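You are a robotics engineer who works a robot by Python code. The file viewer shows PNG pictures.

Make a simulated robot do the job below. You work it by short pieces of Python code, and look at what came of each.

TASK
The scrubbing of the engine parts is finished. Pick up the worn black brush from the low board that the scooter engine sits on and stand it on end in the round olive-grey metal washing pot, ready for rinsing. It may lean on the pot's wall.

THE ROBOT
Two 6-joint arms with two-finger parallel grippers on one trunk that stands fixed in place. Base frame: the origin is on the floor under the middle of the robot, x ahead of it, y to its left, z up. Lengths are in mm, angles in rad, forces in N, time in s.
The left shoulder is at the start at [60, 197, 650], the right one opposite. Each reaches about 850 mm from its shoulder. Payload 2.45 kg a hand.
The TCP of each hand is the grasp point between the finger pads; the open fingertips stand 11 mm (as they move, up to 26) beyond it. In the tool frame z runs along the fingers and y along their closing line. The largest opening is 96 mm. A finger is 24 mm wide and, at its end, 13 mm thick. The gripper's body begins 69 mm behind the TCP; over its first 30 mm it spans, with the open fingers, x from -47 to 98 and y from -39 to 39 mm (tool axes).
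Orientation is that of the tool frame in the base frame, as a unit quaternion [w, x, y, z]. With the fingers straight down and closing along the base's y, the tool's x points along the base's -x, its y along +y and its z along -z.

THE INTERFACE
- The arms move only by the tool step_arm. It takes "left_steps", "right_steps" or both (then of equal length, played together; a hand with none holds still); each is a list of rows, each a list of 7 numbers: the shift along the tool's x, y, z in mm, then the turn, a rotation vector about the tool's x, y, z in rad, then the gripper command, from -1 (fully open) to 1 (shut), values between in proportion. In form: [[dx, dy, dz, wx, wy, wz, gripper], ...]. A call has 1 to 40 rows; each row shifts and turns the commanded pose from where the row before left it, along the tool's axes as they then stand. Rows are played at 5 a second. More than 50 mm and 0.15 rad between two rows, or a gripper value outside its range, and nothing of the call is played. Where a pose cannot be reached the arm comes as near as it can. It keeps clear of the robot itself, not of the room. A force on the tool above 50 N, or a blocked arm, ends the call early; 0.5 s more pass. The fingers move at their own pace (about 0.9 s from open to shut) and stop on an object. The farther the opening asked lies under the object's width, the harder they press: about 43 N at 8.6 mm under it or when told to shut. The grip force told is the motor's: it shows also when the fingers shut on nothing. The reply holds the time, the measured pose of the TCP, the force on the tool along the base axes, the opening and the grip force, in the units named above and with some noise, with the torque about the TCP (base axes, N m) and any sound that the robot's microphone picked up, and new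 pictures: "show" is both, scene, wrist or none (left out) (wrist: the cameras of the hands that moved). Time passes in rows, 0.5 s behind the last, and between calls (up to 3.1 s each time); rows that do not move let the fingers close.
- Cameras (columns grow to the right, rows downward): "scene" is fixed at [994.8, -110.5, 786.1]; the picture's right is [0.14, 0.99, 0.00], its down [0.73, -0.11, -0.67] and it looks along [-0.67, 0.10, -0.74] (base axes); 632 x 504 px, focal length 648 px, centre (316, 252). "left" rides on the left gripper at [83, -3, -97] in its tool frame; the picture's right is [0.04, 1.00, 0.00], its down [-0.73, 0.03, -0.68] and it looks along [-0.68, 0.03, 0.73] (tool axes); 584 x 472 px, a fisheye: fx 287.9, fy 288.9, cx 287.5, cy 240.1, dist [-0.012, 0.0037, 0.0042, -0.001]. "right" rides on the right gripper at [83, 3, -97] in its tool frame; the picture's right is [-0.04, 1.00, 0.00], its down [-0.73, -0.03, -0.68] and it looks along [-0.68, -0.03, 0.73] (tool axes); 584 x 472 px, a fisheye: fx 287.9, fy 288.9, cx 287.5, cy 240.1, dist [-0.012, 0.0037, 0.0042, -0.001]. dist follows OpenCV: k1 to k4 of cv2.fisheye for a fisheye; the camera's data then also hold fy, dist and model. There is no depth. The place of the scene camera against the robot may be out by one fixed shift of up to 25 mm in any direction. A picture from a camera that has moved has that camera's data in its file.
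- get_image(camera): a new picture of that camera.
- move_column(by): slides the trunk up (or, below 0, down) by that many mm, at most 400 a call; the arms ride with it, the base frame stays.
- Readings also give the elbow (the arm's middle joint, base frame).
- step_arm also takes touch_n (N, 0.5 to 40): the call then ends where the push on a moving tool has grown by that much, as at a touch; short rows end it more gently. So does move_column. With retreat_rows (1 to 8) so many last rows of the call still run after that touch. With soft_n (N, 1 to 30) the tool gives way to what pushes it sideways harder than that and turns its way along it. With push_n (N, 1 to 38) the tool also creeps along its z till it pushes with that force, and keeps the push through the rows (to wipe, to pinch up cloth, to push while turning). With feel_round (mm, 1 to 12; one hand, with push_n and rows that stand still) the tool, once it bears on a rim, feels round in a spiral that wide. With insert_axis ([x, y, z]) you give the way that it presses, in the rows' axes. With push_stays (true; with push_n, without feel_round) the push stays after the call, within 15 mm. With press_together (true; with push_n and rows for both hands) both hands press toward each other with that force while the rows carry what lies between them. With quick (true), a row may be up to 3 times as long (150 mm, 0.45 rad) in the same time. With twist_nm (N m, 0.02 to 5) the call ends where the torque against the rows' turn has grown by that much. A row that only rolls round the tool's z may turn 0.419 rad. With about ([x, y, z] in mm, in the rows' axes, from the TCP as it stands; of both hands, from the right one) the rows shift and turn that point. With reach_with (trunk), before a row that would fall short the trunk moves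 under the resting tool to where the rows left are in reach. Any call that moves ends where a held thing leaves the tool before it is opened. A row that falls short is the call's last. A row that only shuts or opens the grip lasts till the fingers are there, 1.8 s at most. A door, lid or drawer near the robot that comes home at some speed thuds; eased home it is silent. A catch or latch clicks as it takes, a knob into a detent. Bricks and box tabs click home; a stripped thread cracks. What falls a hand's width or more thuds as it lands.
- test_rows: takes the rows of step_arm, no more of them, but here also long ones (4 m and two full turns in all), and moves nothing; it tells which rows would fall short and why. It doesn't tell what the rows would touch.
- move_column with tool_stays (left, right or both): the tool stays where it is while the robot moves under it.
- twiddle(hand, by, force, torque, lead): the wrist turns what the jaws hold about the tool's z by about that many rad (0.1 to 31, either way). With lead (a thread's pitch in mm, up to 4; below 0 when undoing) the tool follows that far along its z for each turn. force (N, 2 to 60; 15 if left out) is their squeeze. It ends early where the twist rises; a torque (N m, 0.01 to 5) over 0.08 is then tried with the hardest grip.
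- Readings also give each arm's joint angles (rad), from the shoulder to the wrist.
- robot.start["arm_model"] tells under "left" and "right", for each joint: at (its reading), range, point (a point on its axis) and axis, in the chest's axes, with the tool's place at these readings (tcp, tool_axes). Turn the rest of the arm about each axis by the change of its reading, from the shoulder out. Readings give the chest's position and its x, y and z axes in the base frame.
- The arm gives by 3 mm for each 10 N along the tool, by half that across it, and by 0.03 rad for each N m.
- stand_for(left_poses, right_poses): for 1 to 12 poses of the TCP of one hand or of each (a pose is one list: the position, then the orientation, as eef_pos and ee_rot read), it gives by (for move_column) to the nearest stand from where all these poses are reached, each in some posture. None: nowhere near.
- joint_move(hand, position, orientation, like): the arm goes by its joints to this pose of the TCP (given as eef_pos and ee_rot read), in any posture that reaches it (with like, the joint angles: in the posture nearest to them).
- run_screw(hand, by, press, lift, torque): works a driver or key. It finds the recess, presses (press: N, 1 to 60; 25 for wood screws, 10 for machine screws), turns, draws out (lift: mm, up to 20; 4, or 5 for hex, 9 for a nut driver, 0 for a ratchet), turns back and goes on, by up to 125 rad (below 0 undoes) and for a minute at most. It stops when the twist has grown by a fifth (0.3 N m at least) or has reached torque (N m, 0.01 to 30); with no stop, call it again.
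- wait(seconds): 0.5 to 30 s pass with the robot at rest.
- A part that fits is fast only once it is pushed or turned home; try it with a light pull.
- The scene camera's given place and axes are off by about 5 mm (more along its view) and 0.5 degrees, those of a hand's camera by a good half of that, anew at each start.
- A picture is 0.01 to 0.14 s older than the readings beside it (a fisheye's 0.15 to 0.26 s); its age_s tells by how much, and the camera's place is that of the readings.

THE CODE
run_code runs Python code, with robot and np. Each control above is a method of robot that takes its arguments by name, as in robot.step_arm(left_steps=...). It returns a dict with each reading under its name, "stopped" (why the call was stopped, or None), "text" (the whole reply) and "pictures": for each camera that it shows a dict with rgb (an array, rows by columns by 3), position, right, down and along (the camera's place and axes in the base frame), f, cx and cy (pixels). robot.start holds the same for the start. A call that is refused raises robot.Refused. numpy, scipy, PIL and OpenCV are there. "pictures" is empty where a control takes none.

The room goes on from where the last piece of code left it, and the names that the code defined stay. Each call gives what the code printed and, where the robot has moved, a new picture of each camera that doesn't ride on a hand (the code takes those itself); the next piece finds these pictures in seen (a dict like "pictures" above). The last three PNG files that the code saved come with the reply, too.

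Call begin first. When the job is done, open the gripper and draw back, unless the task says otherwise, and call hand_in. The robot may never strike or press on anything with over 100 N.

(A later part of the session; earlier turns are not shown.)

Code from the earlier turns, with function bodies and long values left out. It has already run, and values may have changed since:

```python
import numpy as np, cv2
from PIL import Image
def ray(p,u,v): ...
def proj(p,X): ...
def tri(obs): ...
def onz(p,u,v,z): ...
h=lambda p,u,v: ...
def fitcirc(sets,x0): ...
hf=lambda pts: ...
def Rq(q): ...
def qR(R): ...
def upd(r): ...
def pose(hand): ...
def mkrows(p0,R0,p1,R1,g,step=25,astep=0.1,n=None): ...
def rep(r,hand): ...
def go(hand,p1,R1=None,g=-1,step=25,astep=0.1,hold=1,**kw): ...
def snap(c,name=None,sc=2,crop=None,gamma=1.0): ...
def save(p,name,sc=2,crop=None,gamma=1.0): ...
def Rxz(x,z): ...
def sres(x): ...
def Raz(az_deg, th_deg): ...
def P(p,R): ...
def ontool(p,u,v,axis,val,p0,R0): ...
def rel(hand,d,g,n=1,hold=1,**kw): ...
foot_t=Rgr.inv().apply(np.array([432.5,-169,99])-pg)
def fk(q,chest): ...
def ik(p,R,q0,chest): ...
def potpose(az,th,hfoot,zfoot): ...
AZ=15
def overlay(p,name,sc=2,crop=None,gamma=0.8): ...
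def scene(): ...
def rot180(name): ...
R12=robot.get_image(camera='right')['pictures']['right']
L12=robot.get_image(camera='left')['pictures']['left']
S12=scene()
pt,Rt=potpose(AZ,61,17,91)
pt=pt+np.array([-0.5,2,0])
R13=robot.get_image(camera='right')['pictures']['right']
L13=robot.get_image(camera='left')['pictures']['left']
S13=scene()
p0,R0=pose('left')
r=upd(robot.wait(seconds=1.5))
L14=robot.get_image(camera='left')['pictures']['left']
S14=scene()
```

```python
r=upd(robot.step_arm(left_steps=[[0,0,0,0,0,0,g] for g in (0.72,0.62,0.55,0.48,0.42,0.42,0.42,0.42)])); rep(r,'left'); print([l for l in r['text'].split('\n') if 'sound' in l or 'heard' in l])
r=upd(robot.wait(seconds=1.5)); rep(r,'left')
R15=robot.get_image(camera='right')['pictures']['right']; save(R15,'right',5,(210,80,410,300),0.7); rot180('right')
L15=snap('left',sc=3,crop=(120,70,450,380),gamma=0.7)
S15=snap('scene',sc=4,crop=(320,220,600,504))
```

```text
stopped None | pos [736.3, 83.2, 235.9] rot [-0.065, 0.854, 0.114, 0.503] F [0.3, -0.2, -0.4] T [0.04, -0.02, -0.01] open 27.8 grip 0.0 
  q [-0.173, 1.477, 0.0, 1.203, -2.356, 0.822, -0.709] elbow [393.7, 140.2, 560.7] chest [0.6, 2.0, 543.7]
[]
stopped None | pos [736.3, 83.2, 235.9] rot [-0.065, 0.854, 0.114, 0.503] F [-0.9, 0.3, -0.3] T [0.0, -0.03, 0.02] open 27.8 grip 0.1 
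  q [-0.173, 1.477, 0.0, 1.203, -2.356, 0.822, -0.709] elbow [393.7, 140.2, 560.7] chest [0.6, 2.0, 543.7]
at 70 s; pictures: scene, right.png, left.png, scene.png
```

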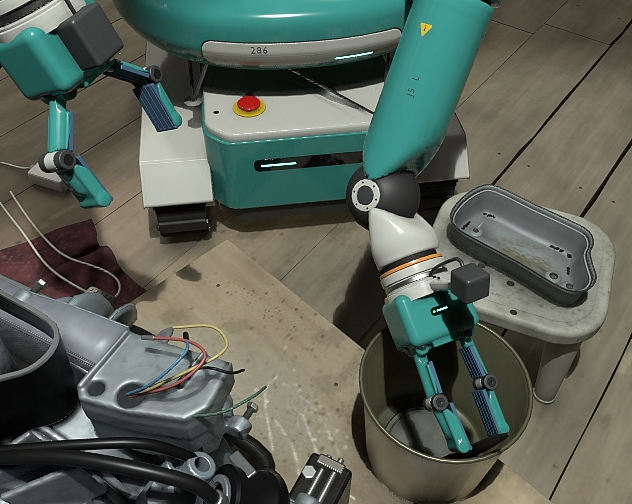

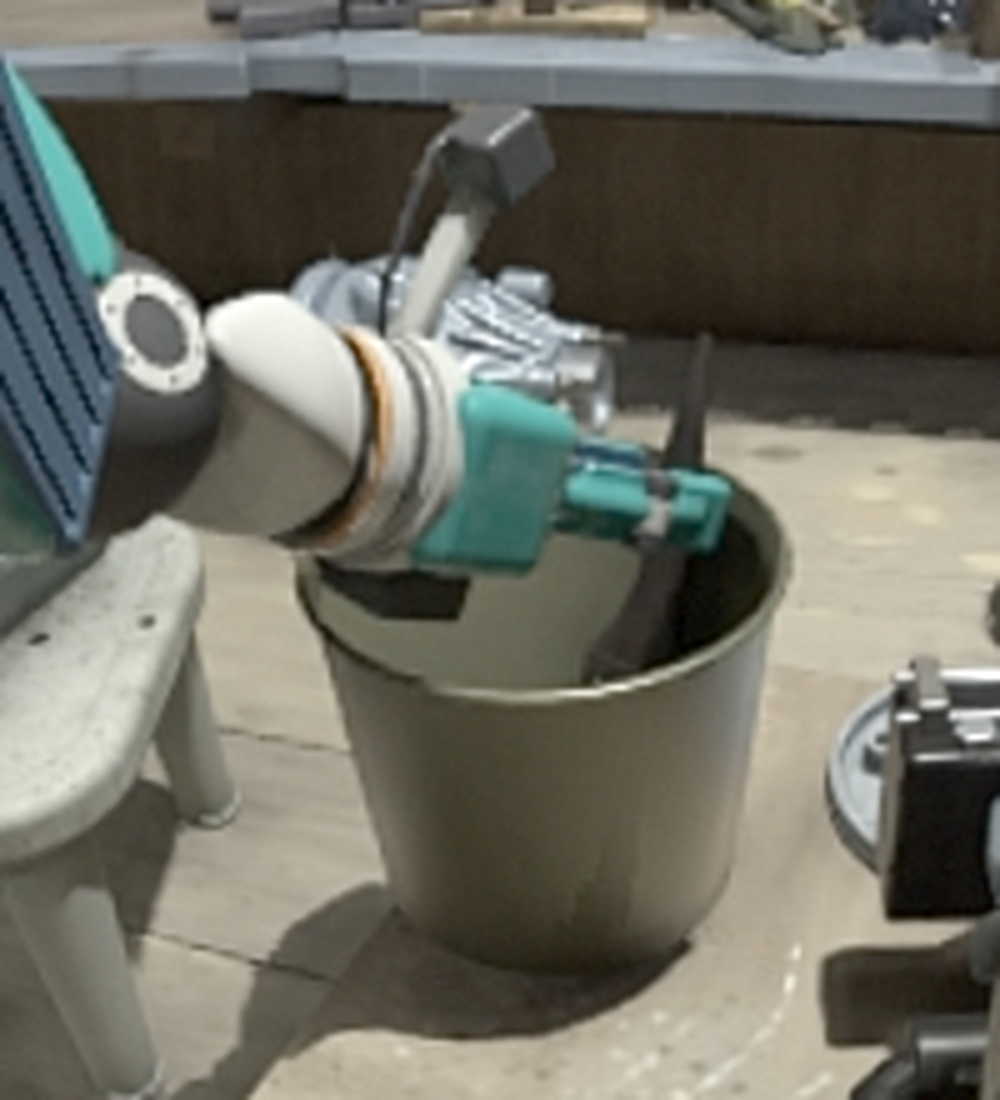

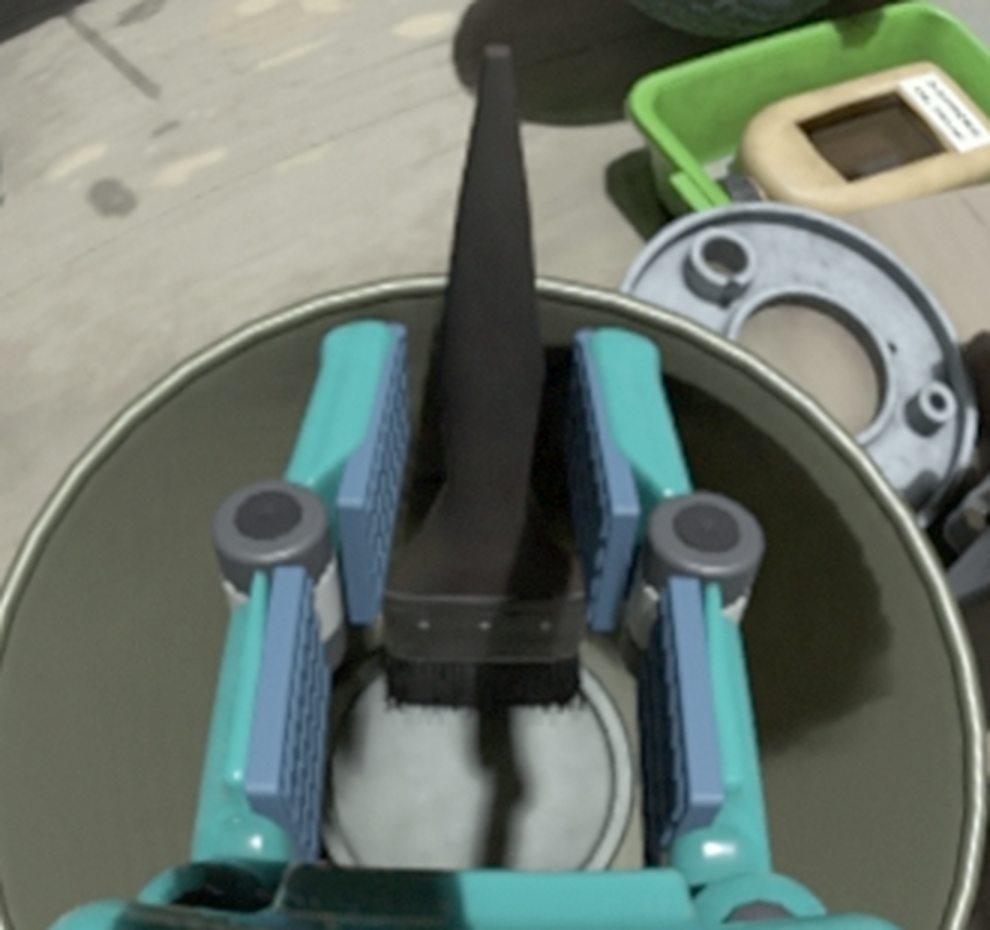

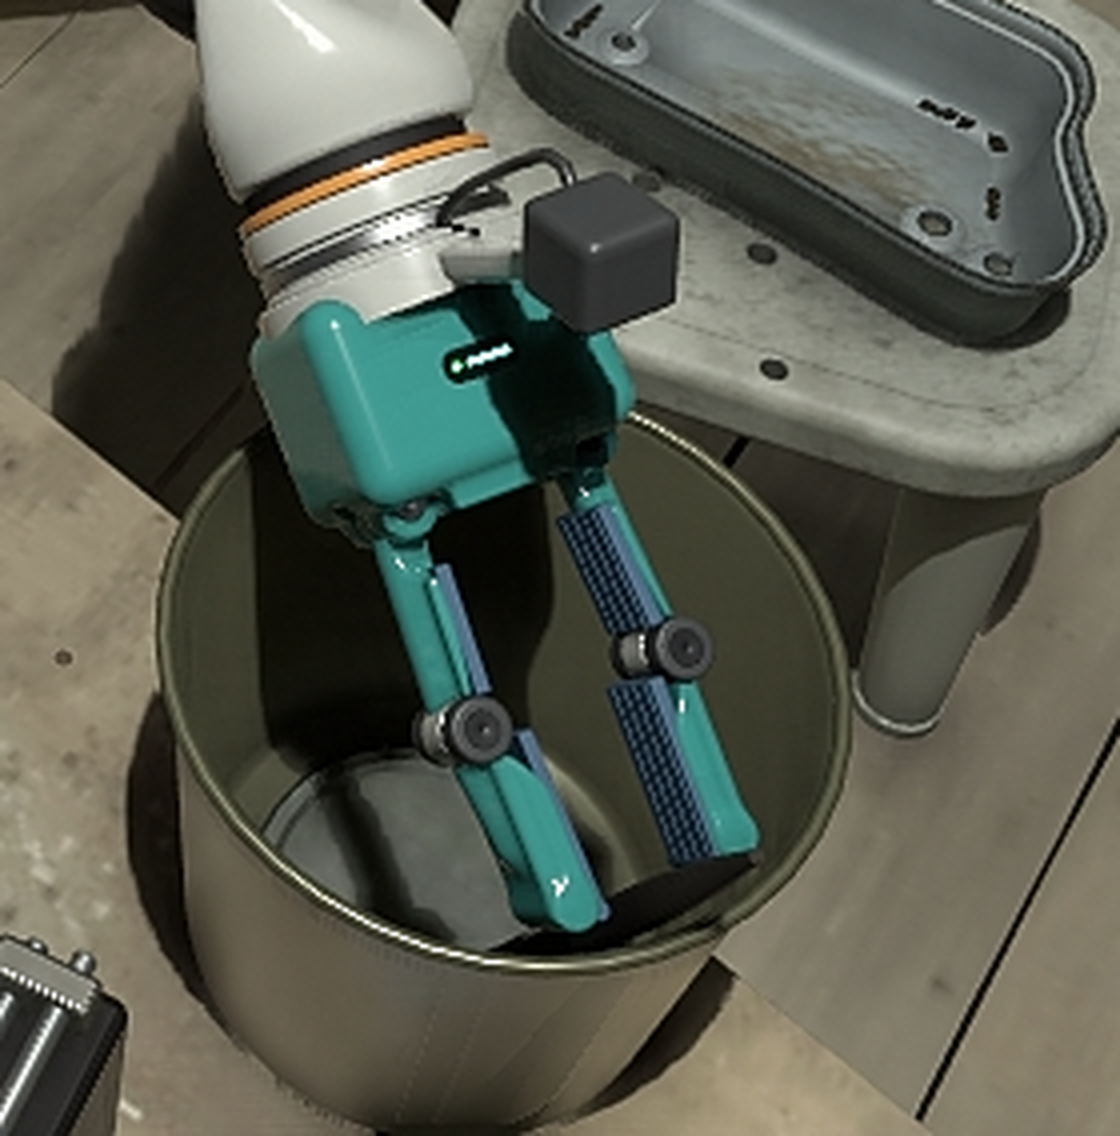

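```python
a=np.radians(AZ);hz=np.array([np.cos(a),np.sin(a),0])
r=rel('left',-35*hz+np.array([0,0,35]),0.42,n=10,hold=0,touch_n=4)
if not r['stopped']:
    r=rel('left',-60*hz+np.array([0,0,70]),0.42,n=8,hold=0)
    r=rel('left',-30*hz+np.array([0,0,30]),-1,n=4,hold=3)
L16=snap('left','a',sc=2,gamma=0.7)
r=upd(robot.wait(seconds=8))
R17=robot.get_image(camera='right')['pictures']['right']; save(R17,'right',5,(210,80,410,300),0.7); rot180('right')
L17=robot.get_image(camera='left')['pictures']['left']
S17=snap('scene',sc=2)
print(np.abs(L17['rgb'].astype(int)-L16['rgb']).mean())
```

```text
stopped None | pos [703.6, 72.3, 271.4] rot [-0.065, 0.854, 0.114, 0.504] F [-0.4, -0.6, 0.1] T [0.01, 0.03, 0.01] open 27.8 grip 0.1 
  q [-0.232, 1.344, 0.0, 1.44, -2.351, 0.913, -0.634] elbow [383.1, 137.0, 610.6] chest [0.5, 2.0, 543.7]
stopped None | pos [645.1, 58.1, 342.9] rot [-0.065, 0.855, 0.115, 0.502] F [-0.8, -0.5, -0.1] T [0.0, 0.01, 0.02] open 27.8 grip 0.1 
  q [-0.351, 1.115, 0.0, 1.768, -2.272, 1.005, -0.572] elbow [354.5, 133.4, 691.5] chest [0.5, 2.0, 543.7]
stopped None | pos [615.9, 51.6, 370.8] rot [-0.067, 0.854, 0.114, 0.503] F [0.0, -0.5, -0.2] T [0.02, -0.02, 0.0] open 95.9 grip 0.1 
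  q [-0.414, 1.028, 0.0, 1.894, -2.222, 1.042, -0.555] elbow [339.1, 131.5, 723.2] chest [0.5, 2.0, 543.7]
2.8116172316384183
at 84 s; pictures: scene, a.png, right.png, scene.png
```

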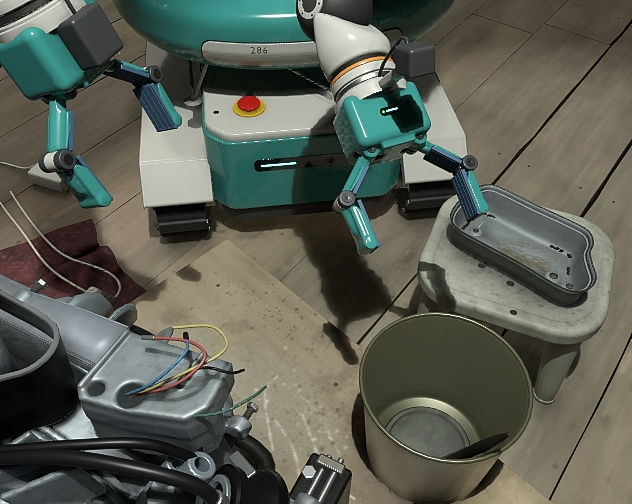

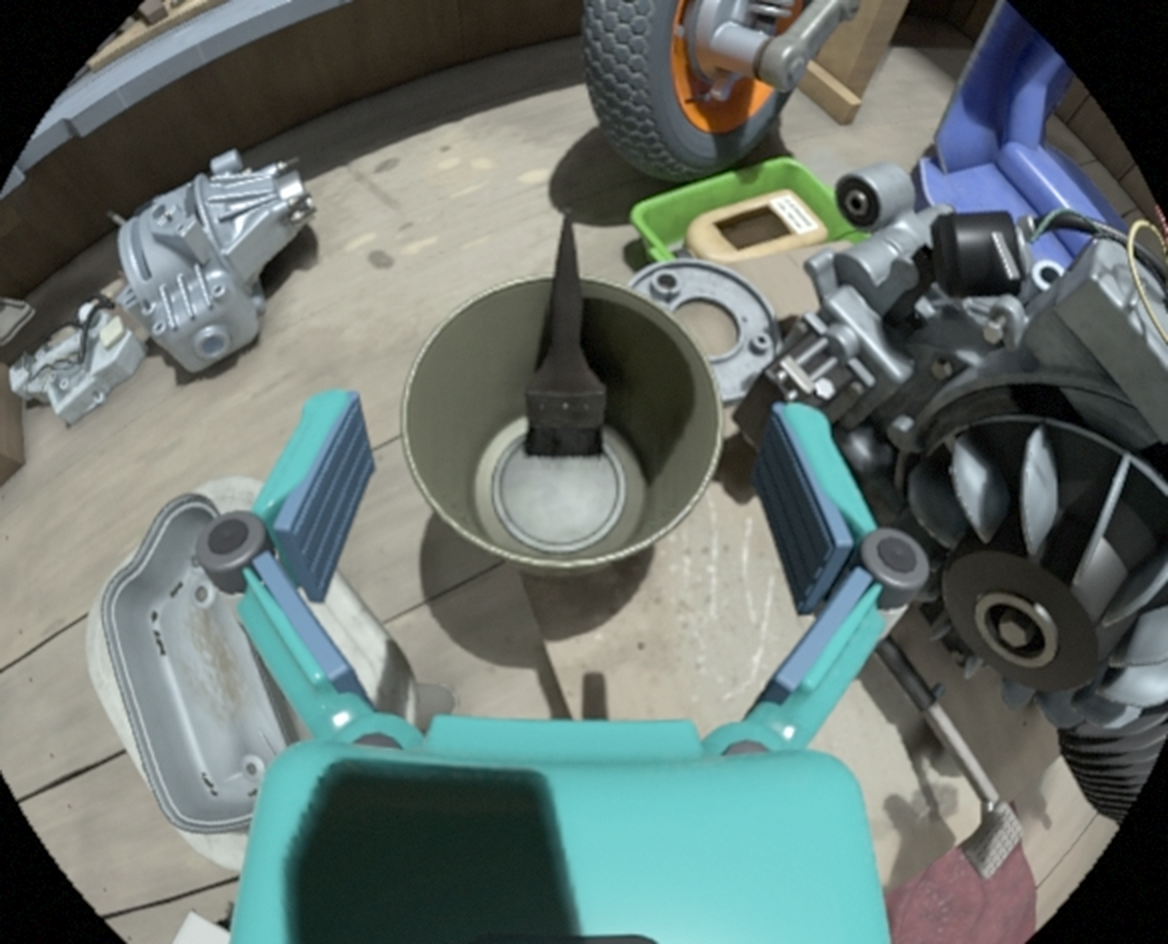

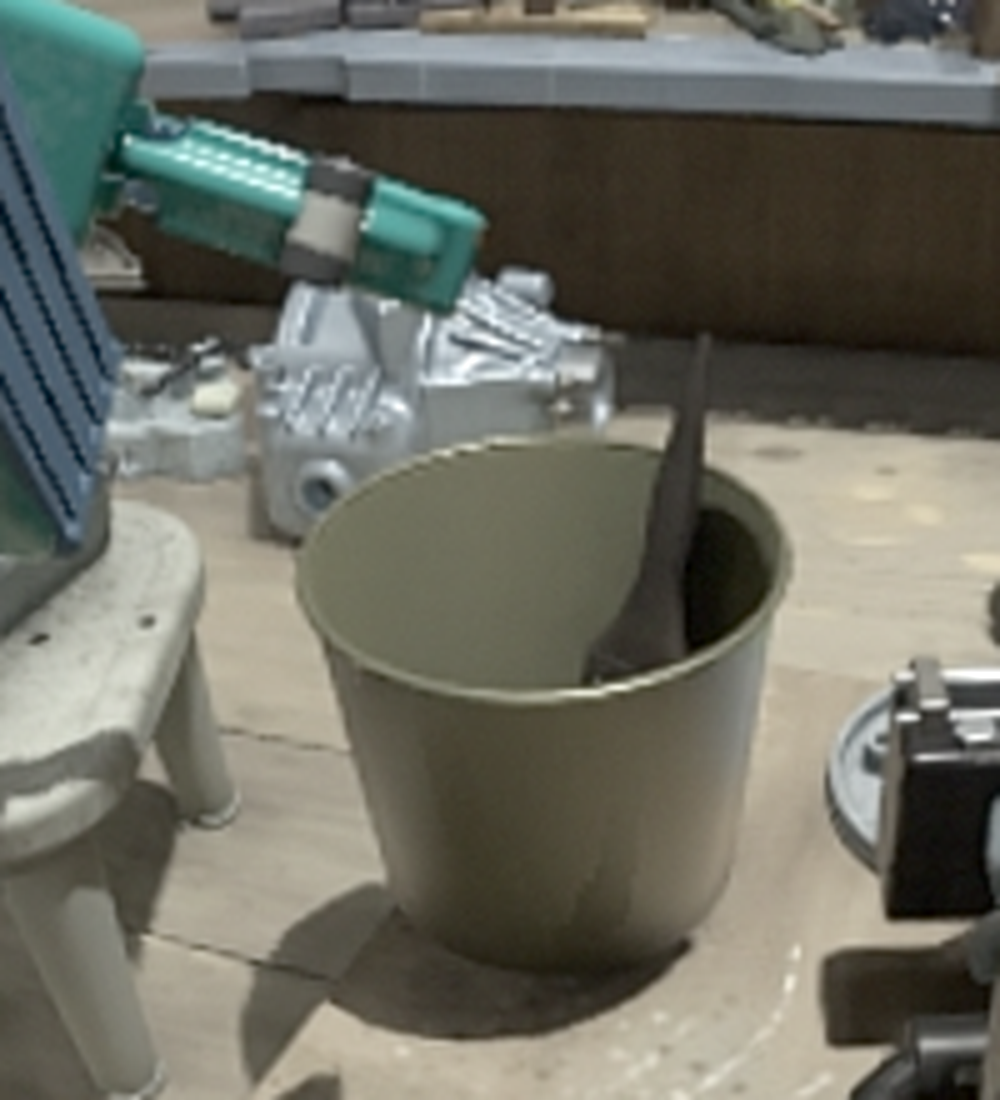

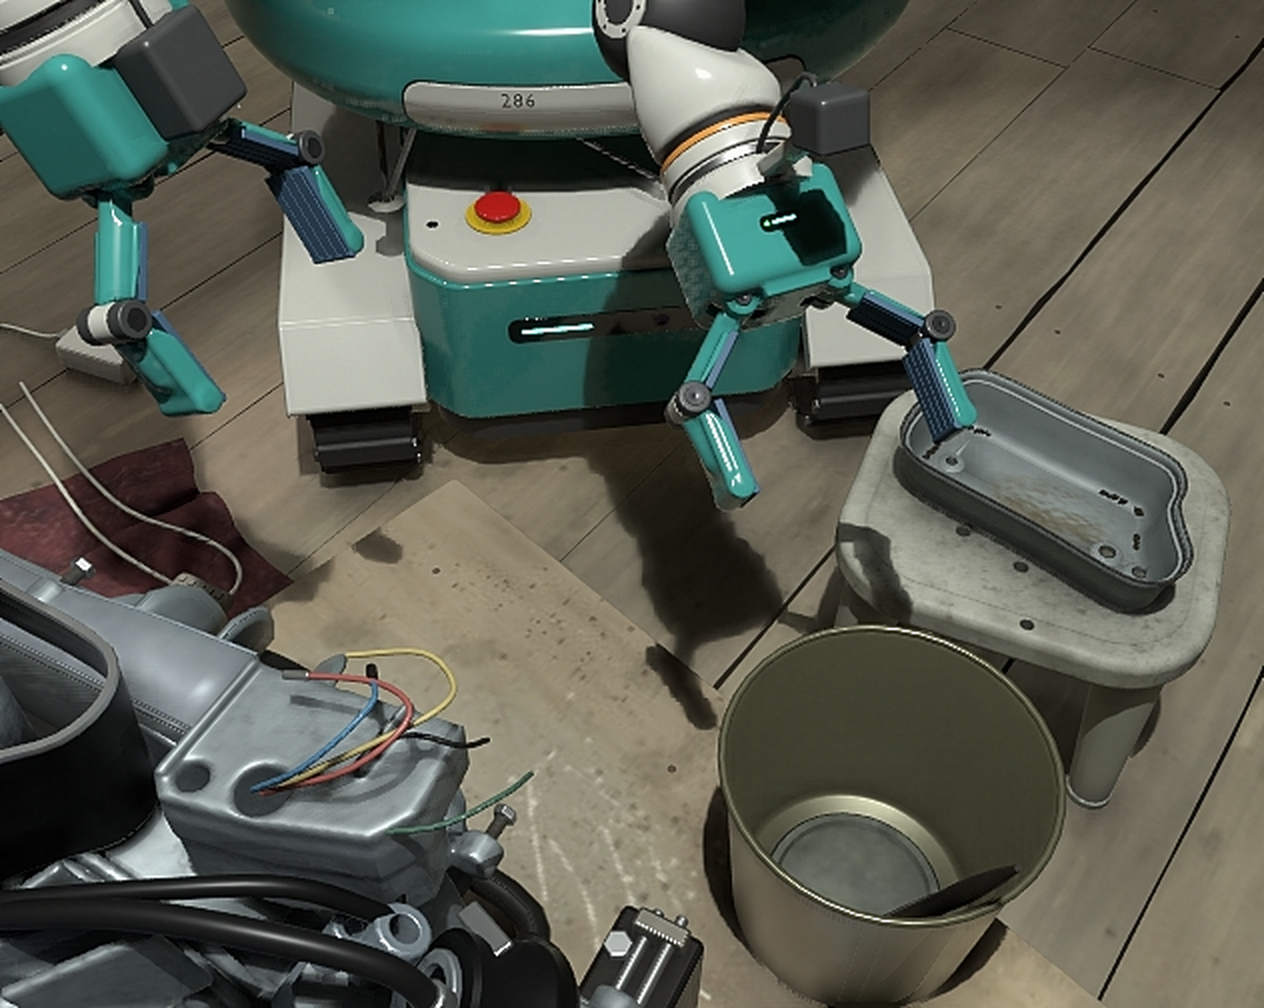

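```python
S18=scene()
tipw,e=tri([h(L16,567,213),h(S18,1015,869),(R17,210+(1000-705)/5-.4,80+(1100-334)/5-.4)])
footw=onz(L16,*hf([(564,452)])[0],95)
d=tipw-footw; print(tipw,e,footw,np.linalg.norm(d),np.degrees(np.arccos(d[2]/np.linalg.norm(d))))
r=go('left',[560,70,430],g=-1,step=15,hold=2)
R19=robot.get_image(camera='right')['pictures']['right']; save(R19,'right',5,(210,80,410,300),0.7); rot180('right')
L19=snap('left',gamma=0.7)
```

```text
[777.305  95.994 277.089] [3.5, 3.0, 1.1] [720.278  80.393  95.   ] 191.44650574379105 17.98799706921927
stopped None | pos [559.4, 69.7, 433.3] rot [-0.066, 0.855, 0.112, 0.502] F [-0.3, 0.1, -0.4] T [-0.02, -0.03, 0.0] open 95.9 grip 0.1 
  q [-0.49, 0.794, 0.0, 2.152, -2.154, 1.07, -0.541] elbow [292.7, 153.6, 782.1] chest [0.5, 2.0, 543.7]
at 86 s; pictures: scene, right.png, left.png
```

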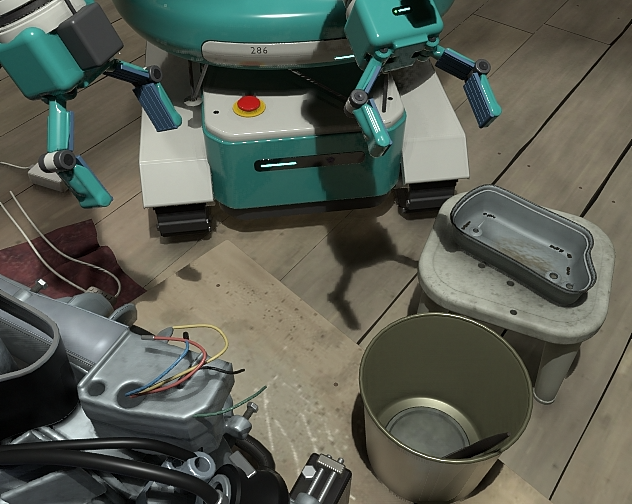

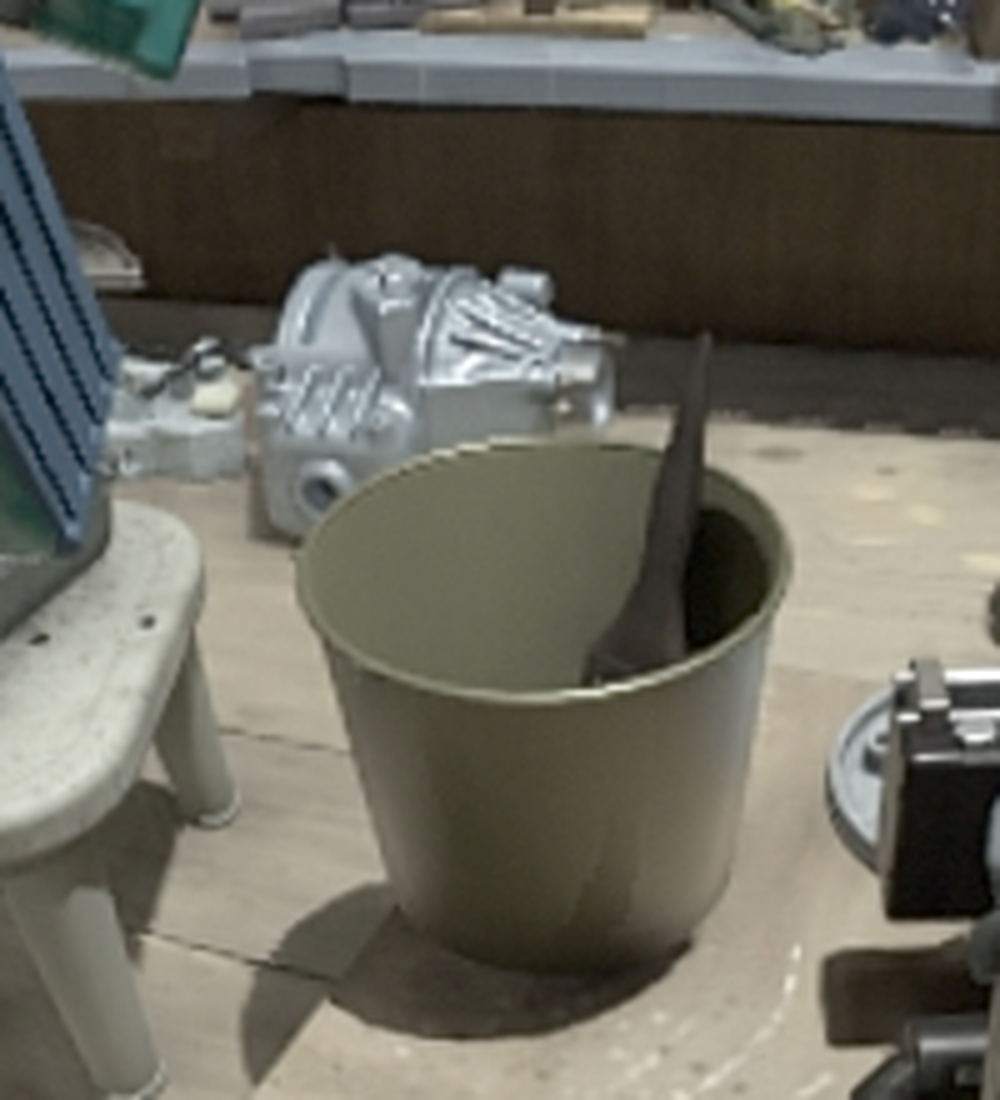

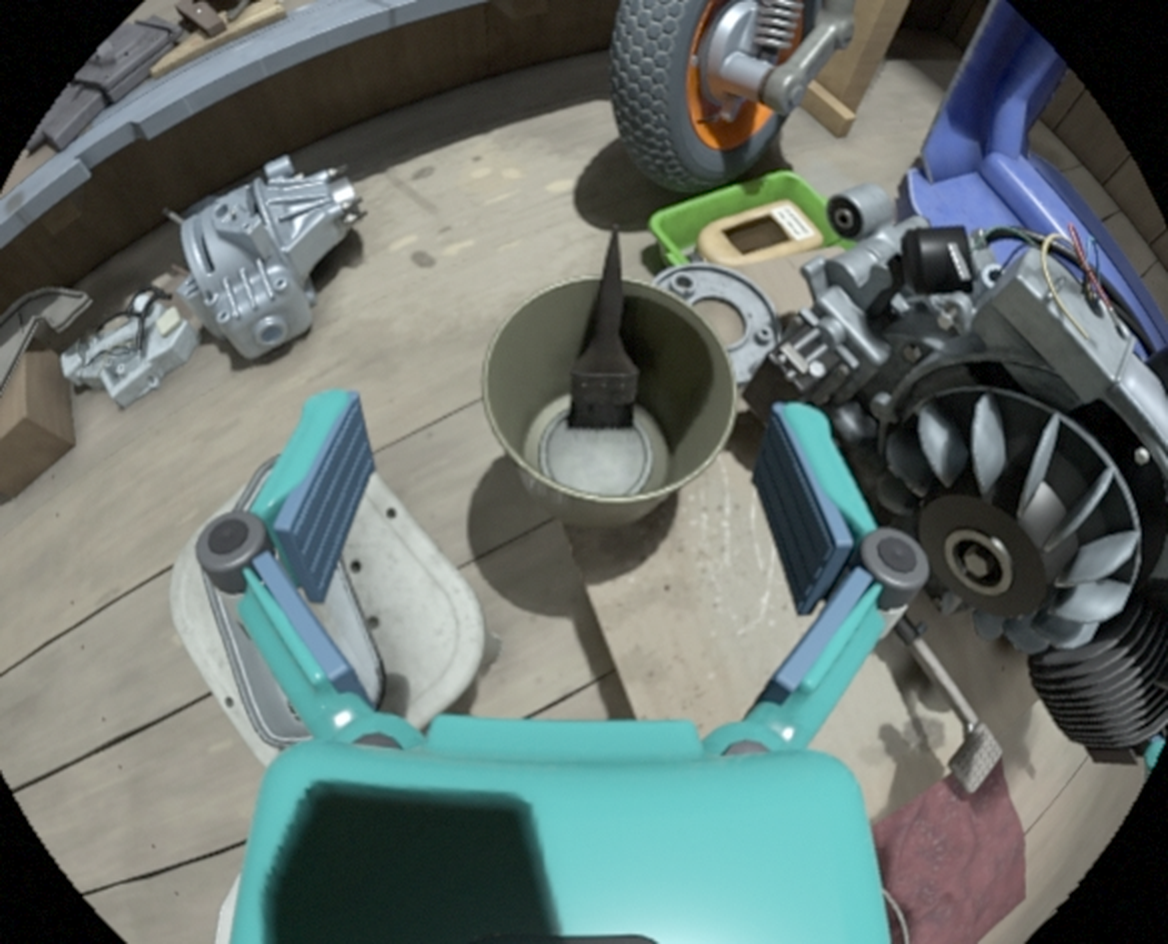

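Request:
hand_in()

```text
Handed in.
```

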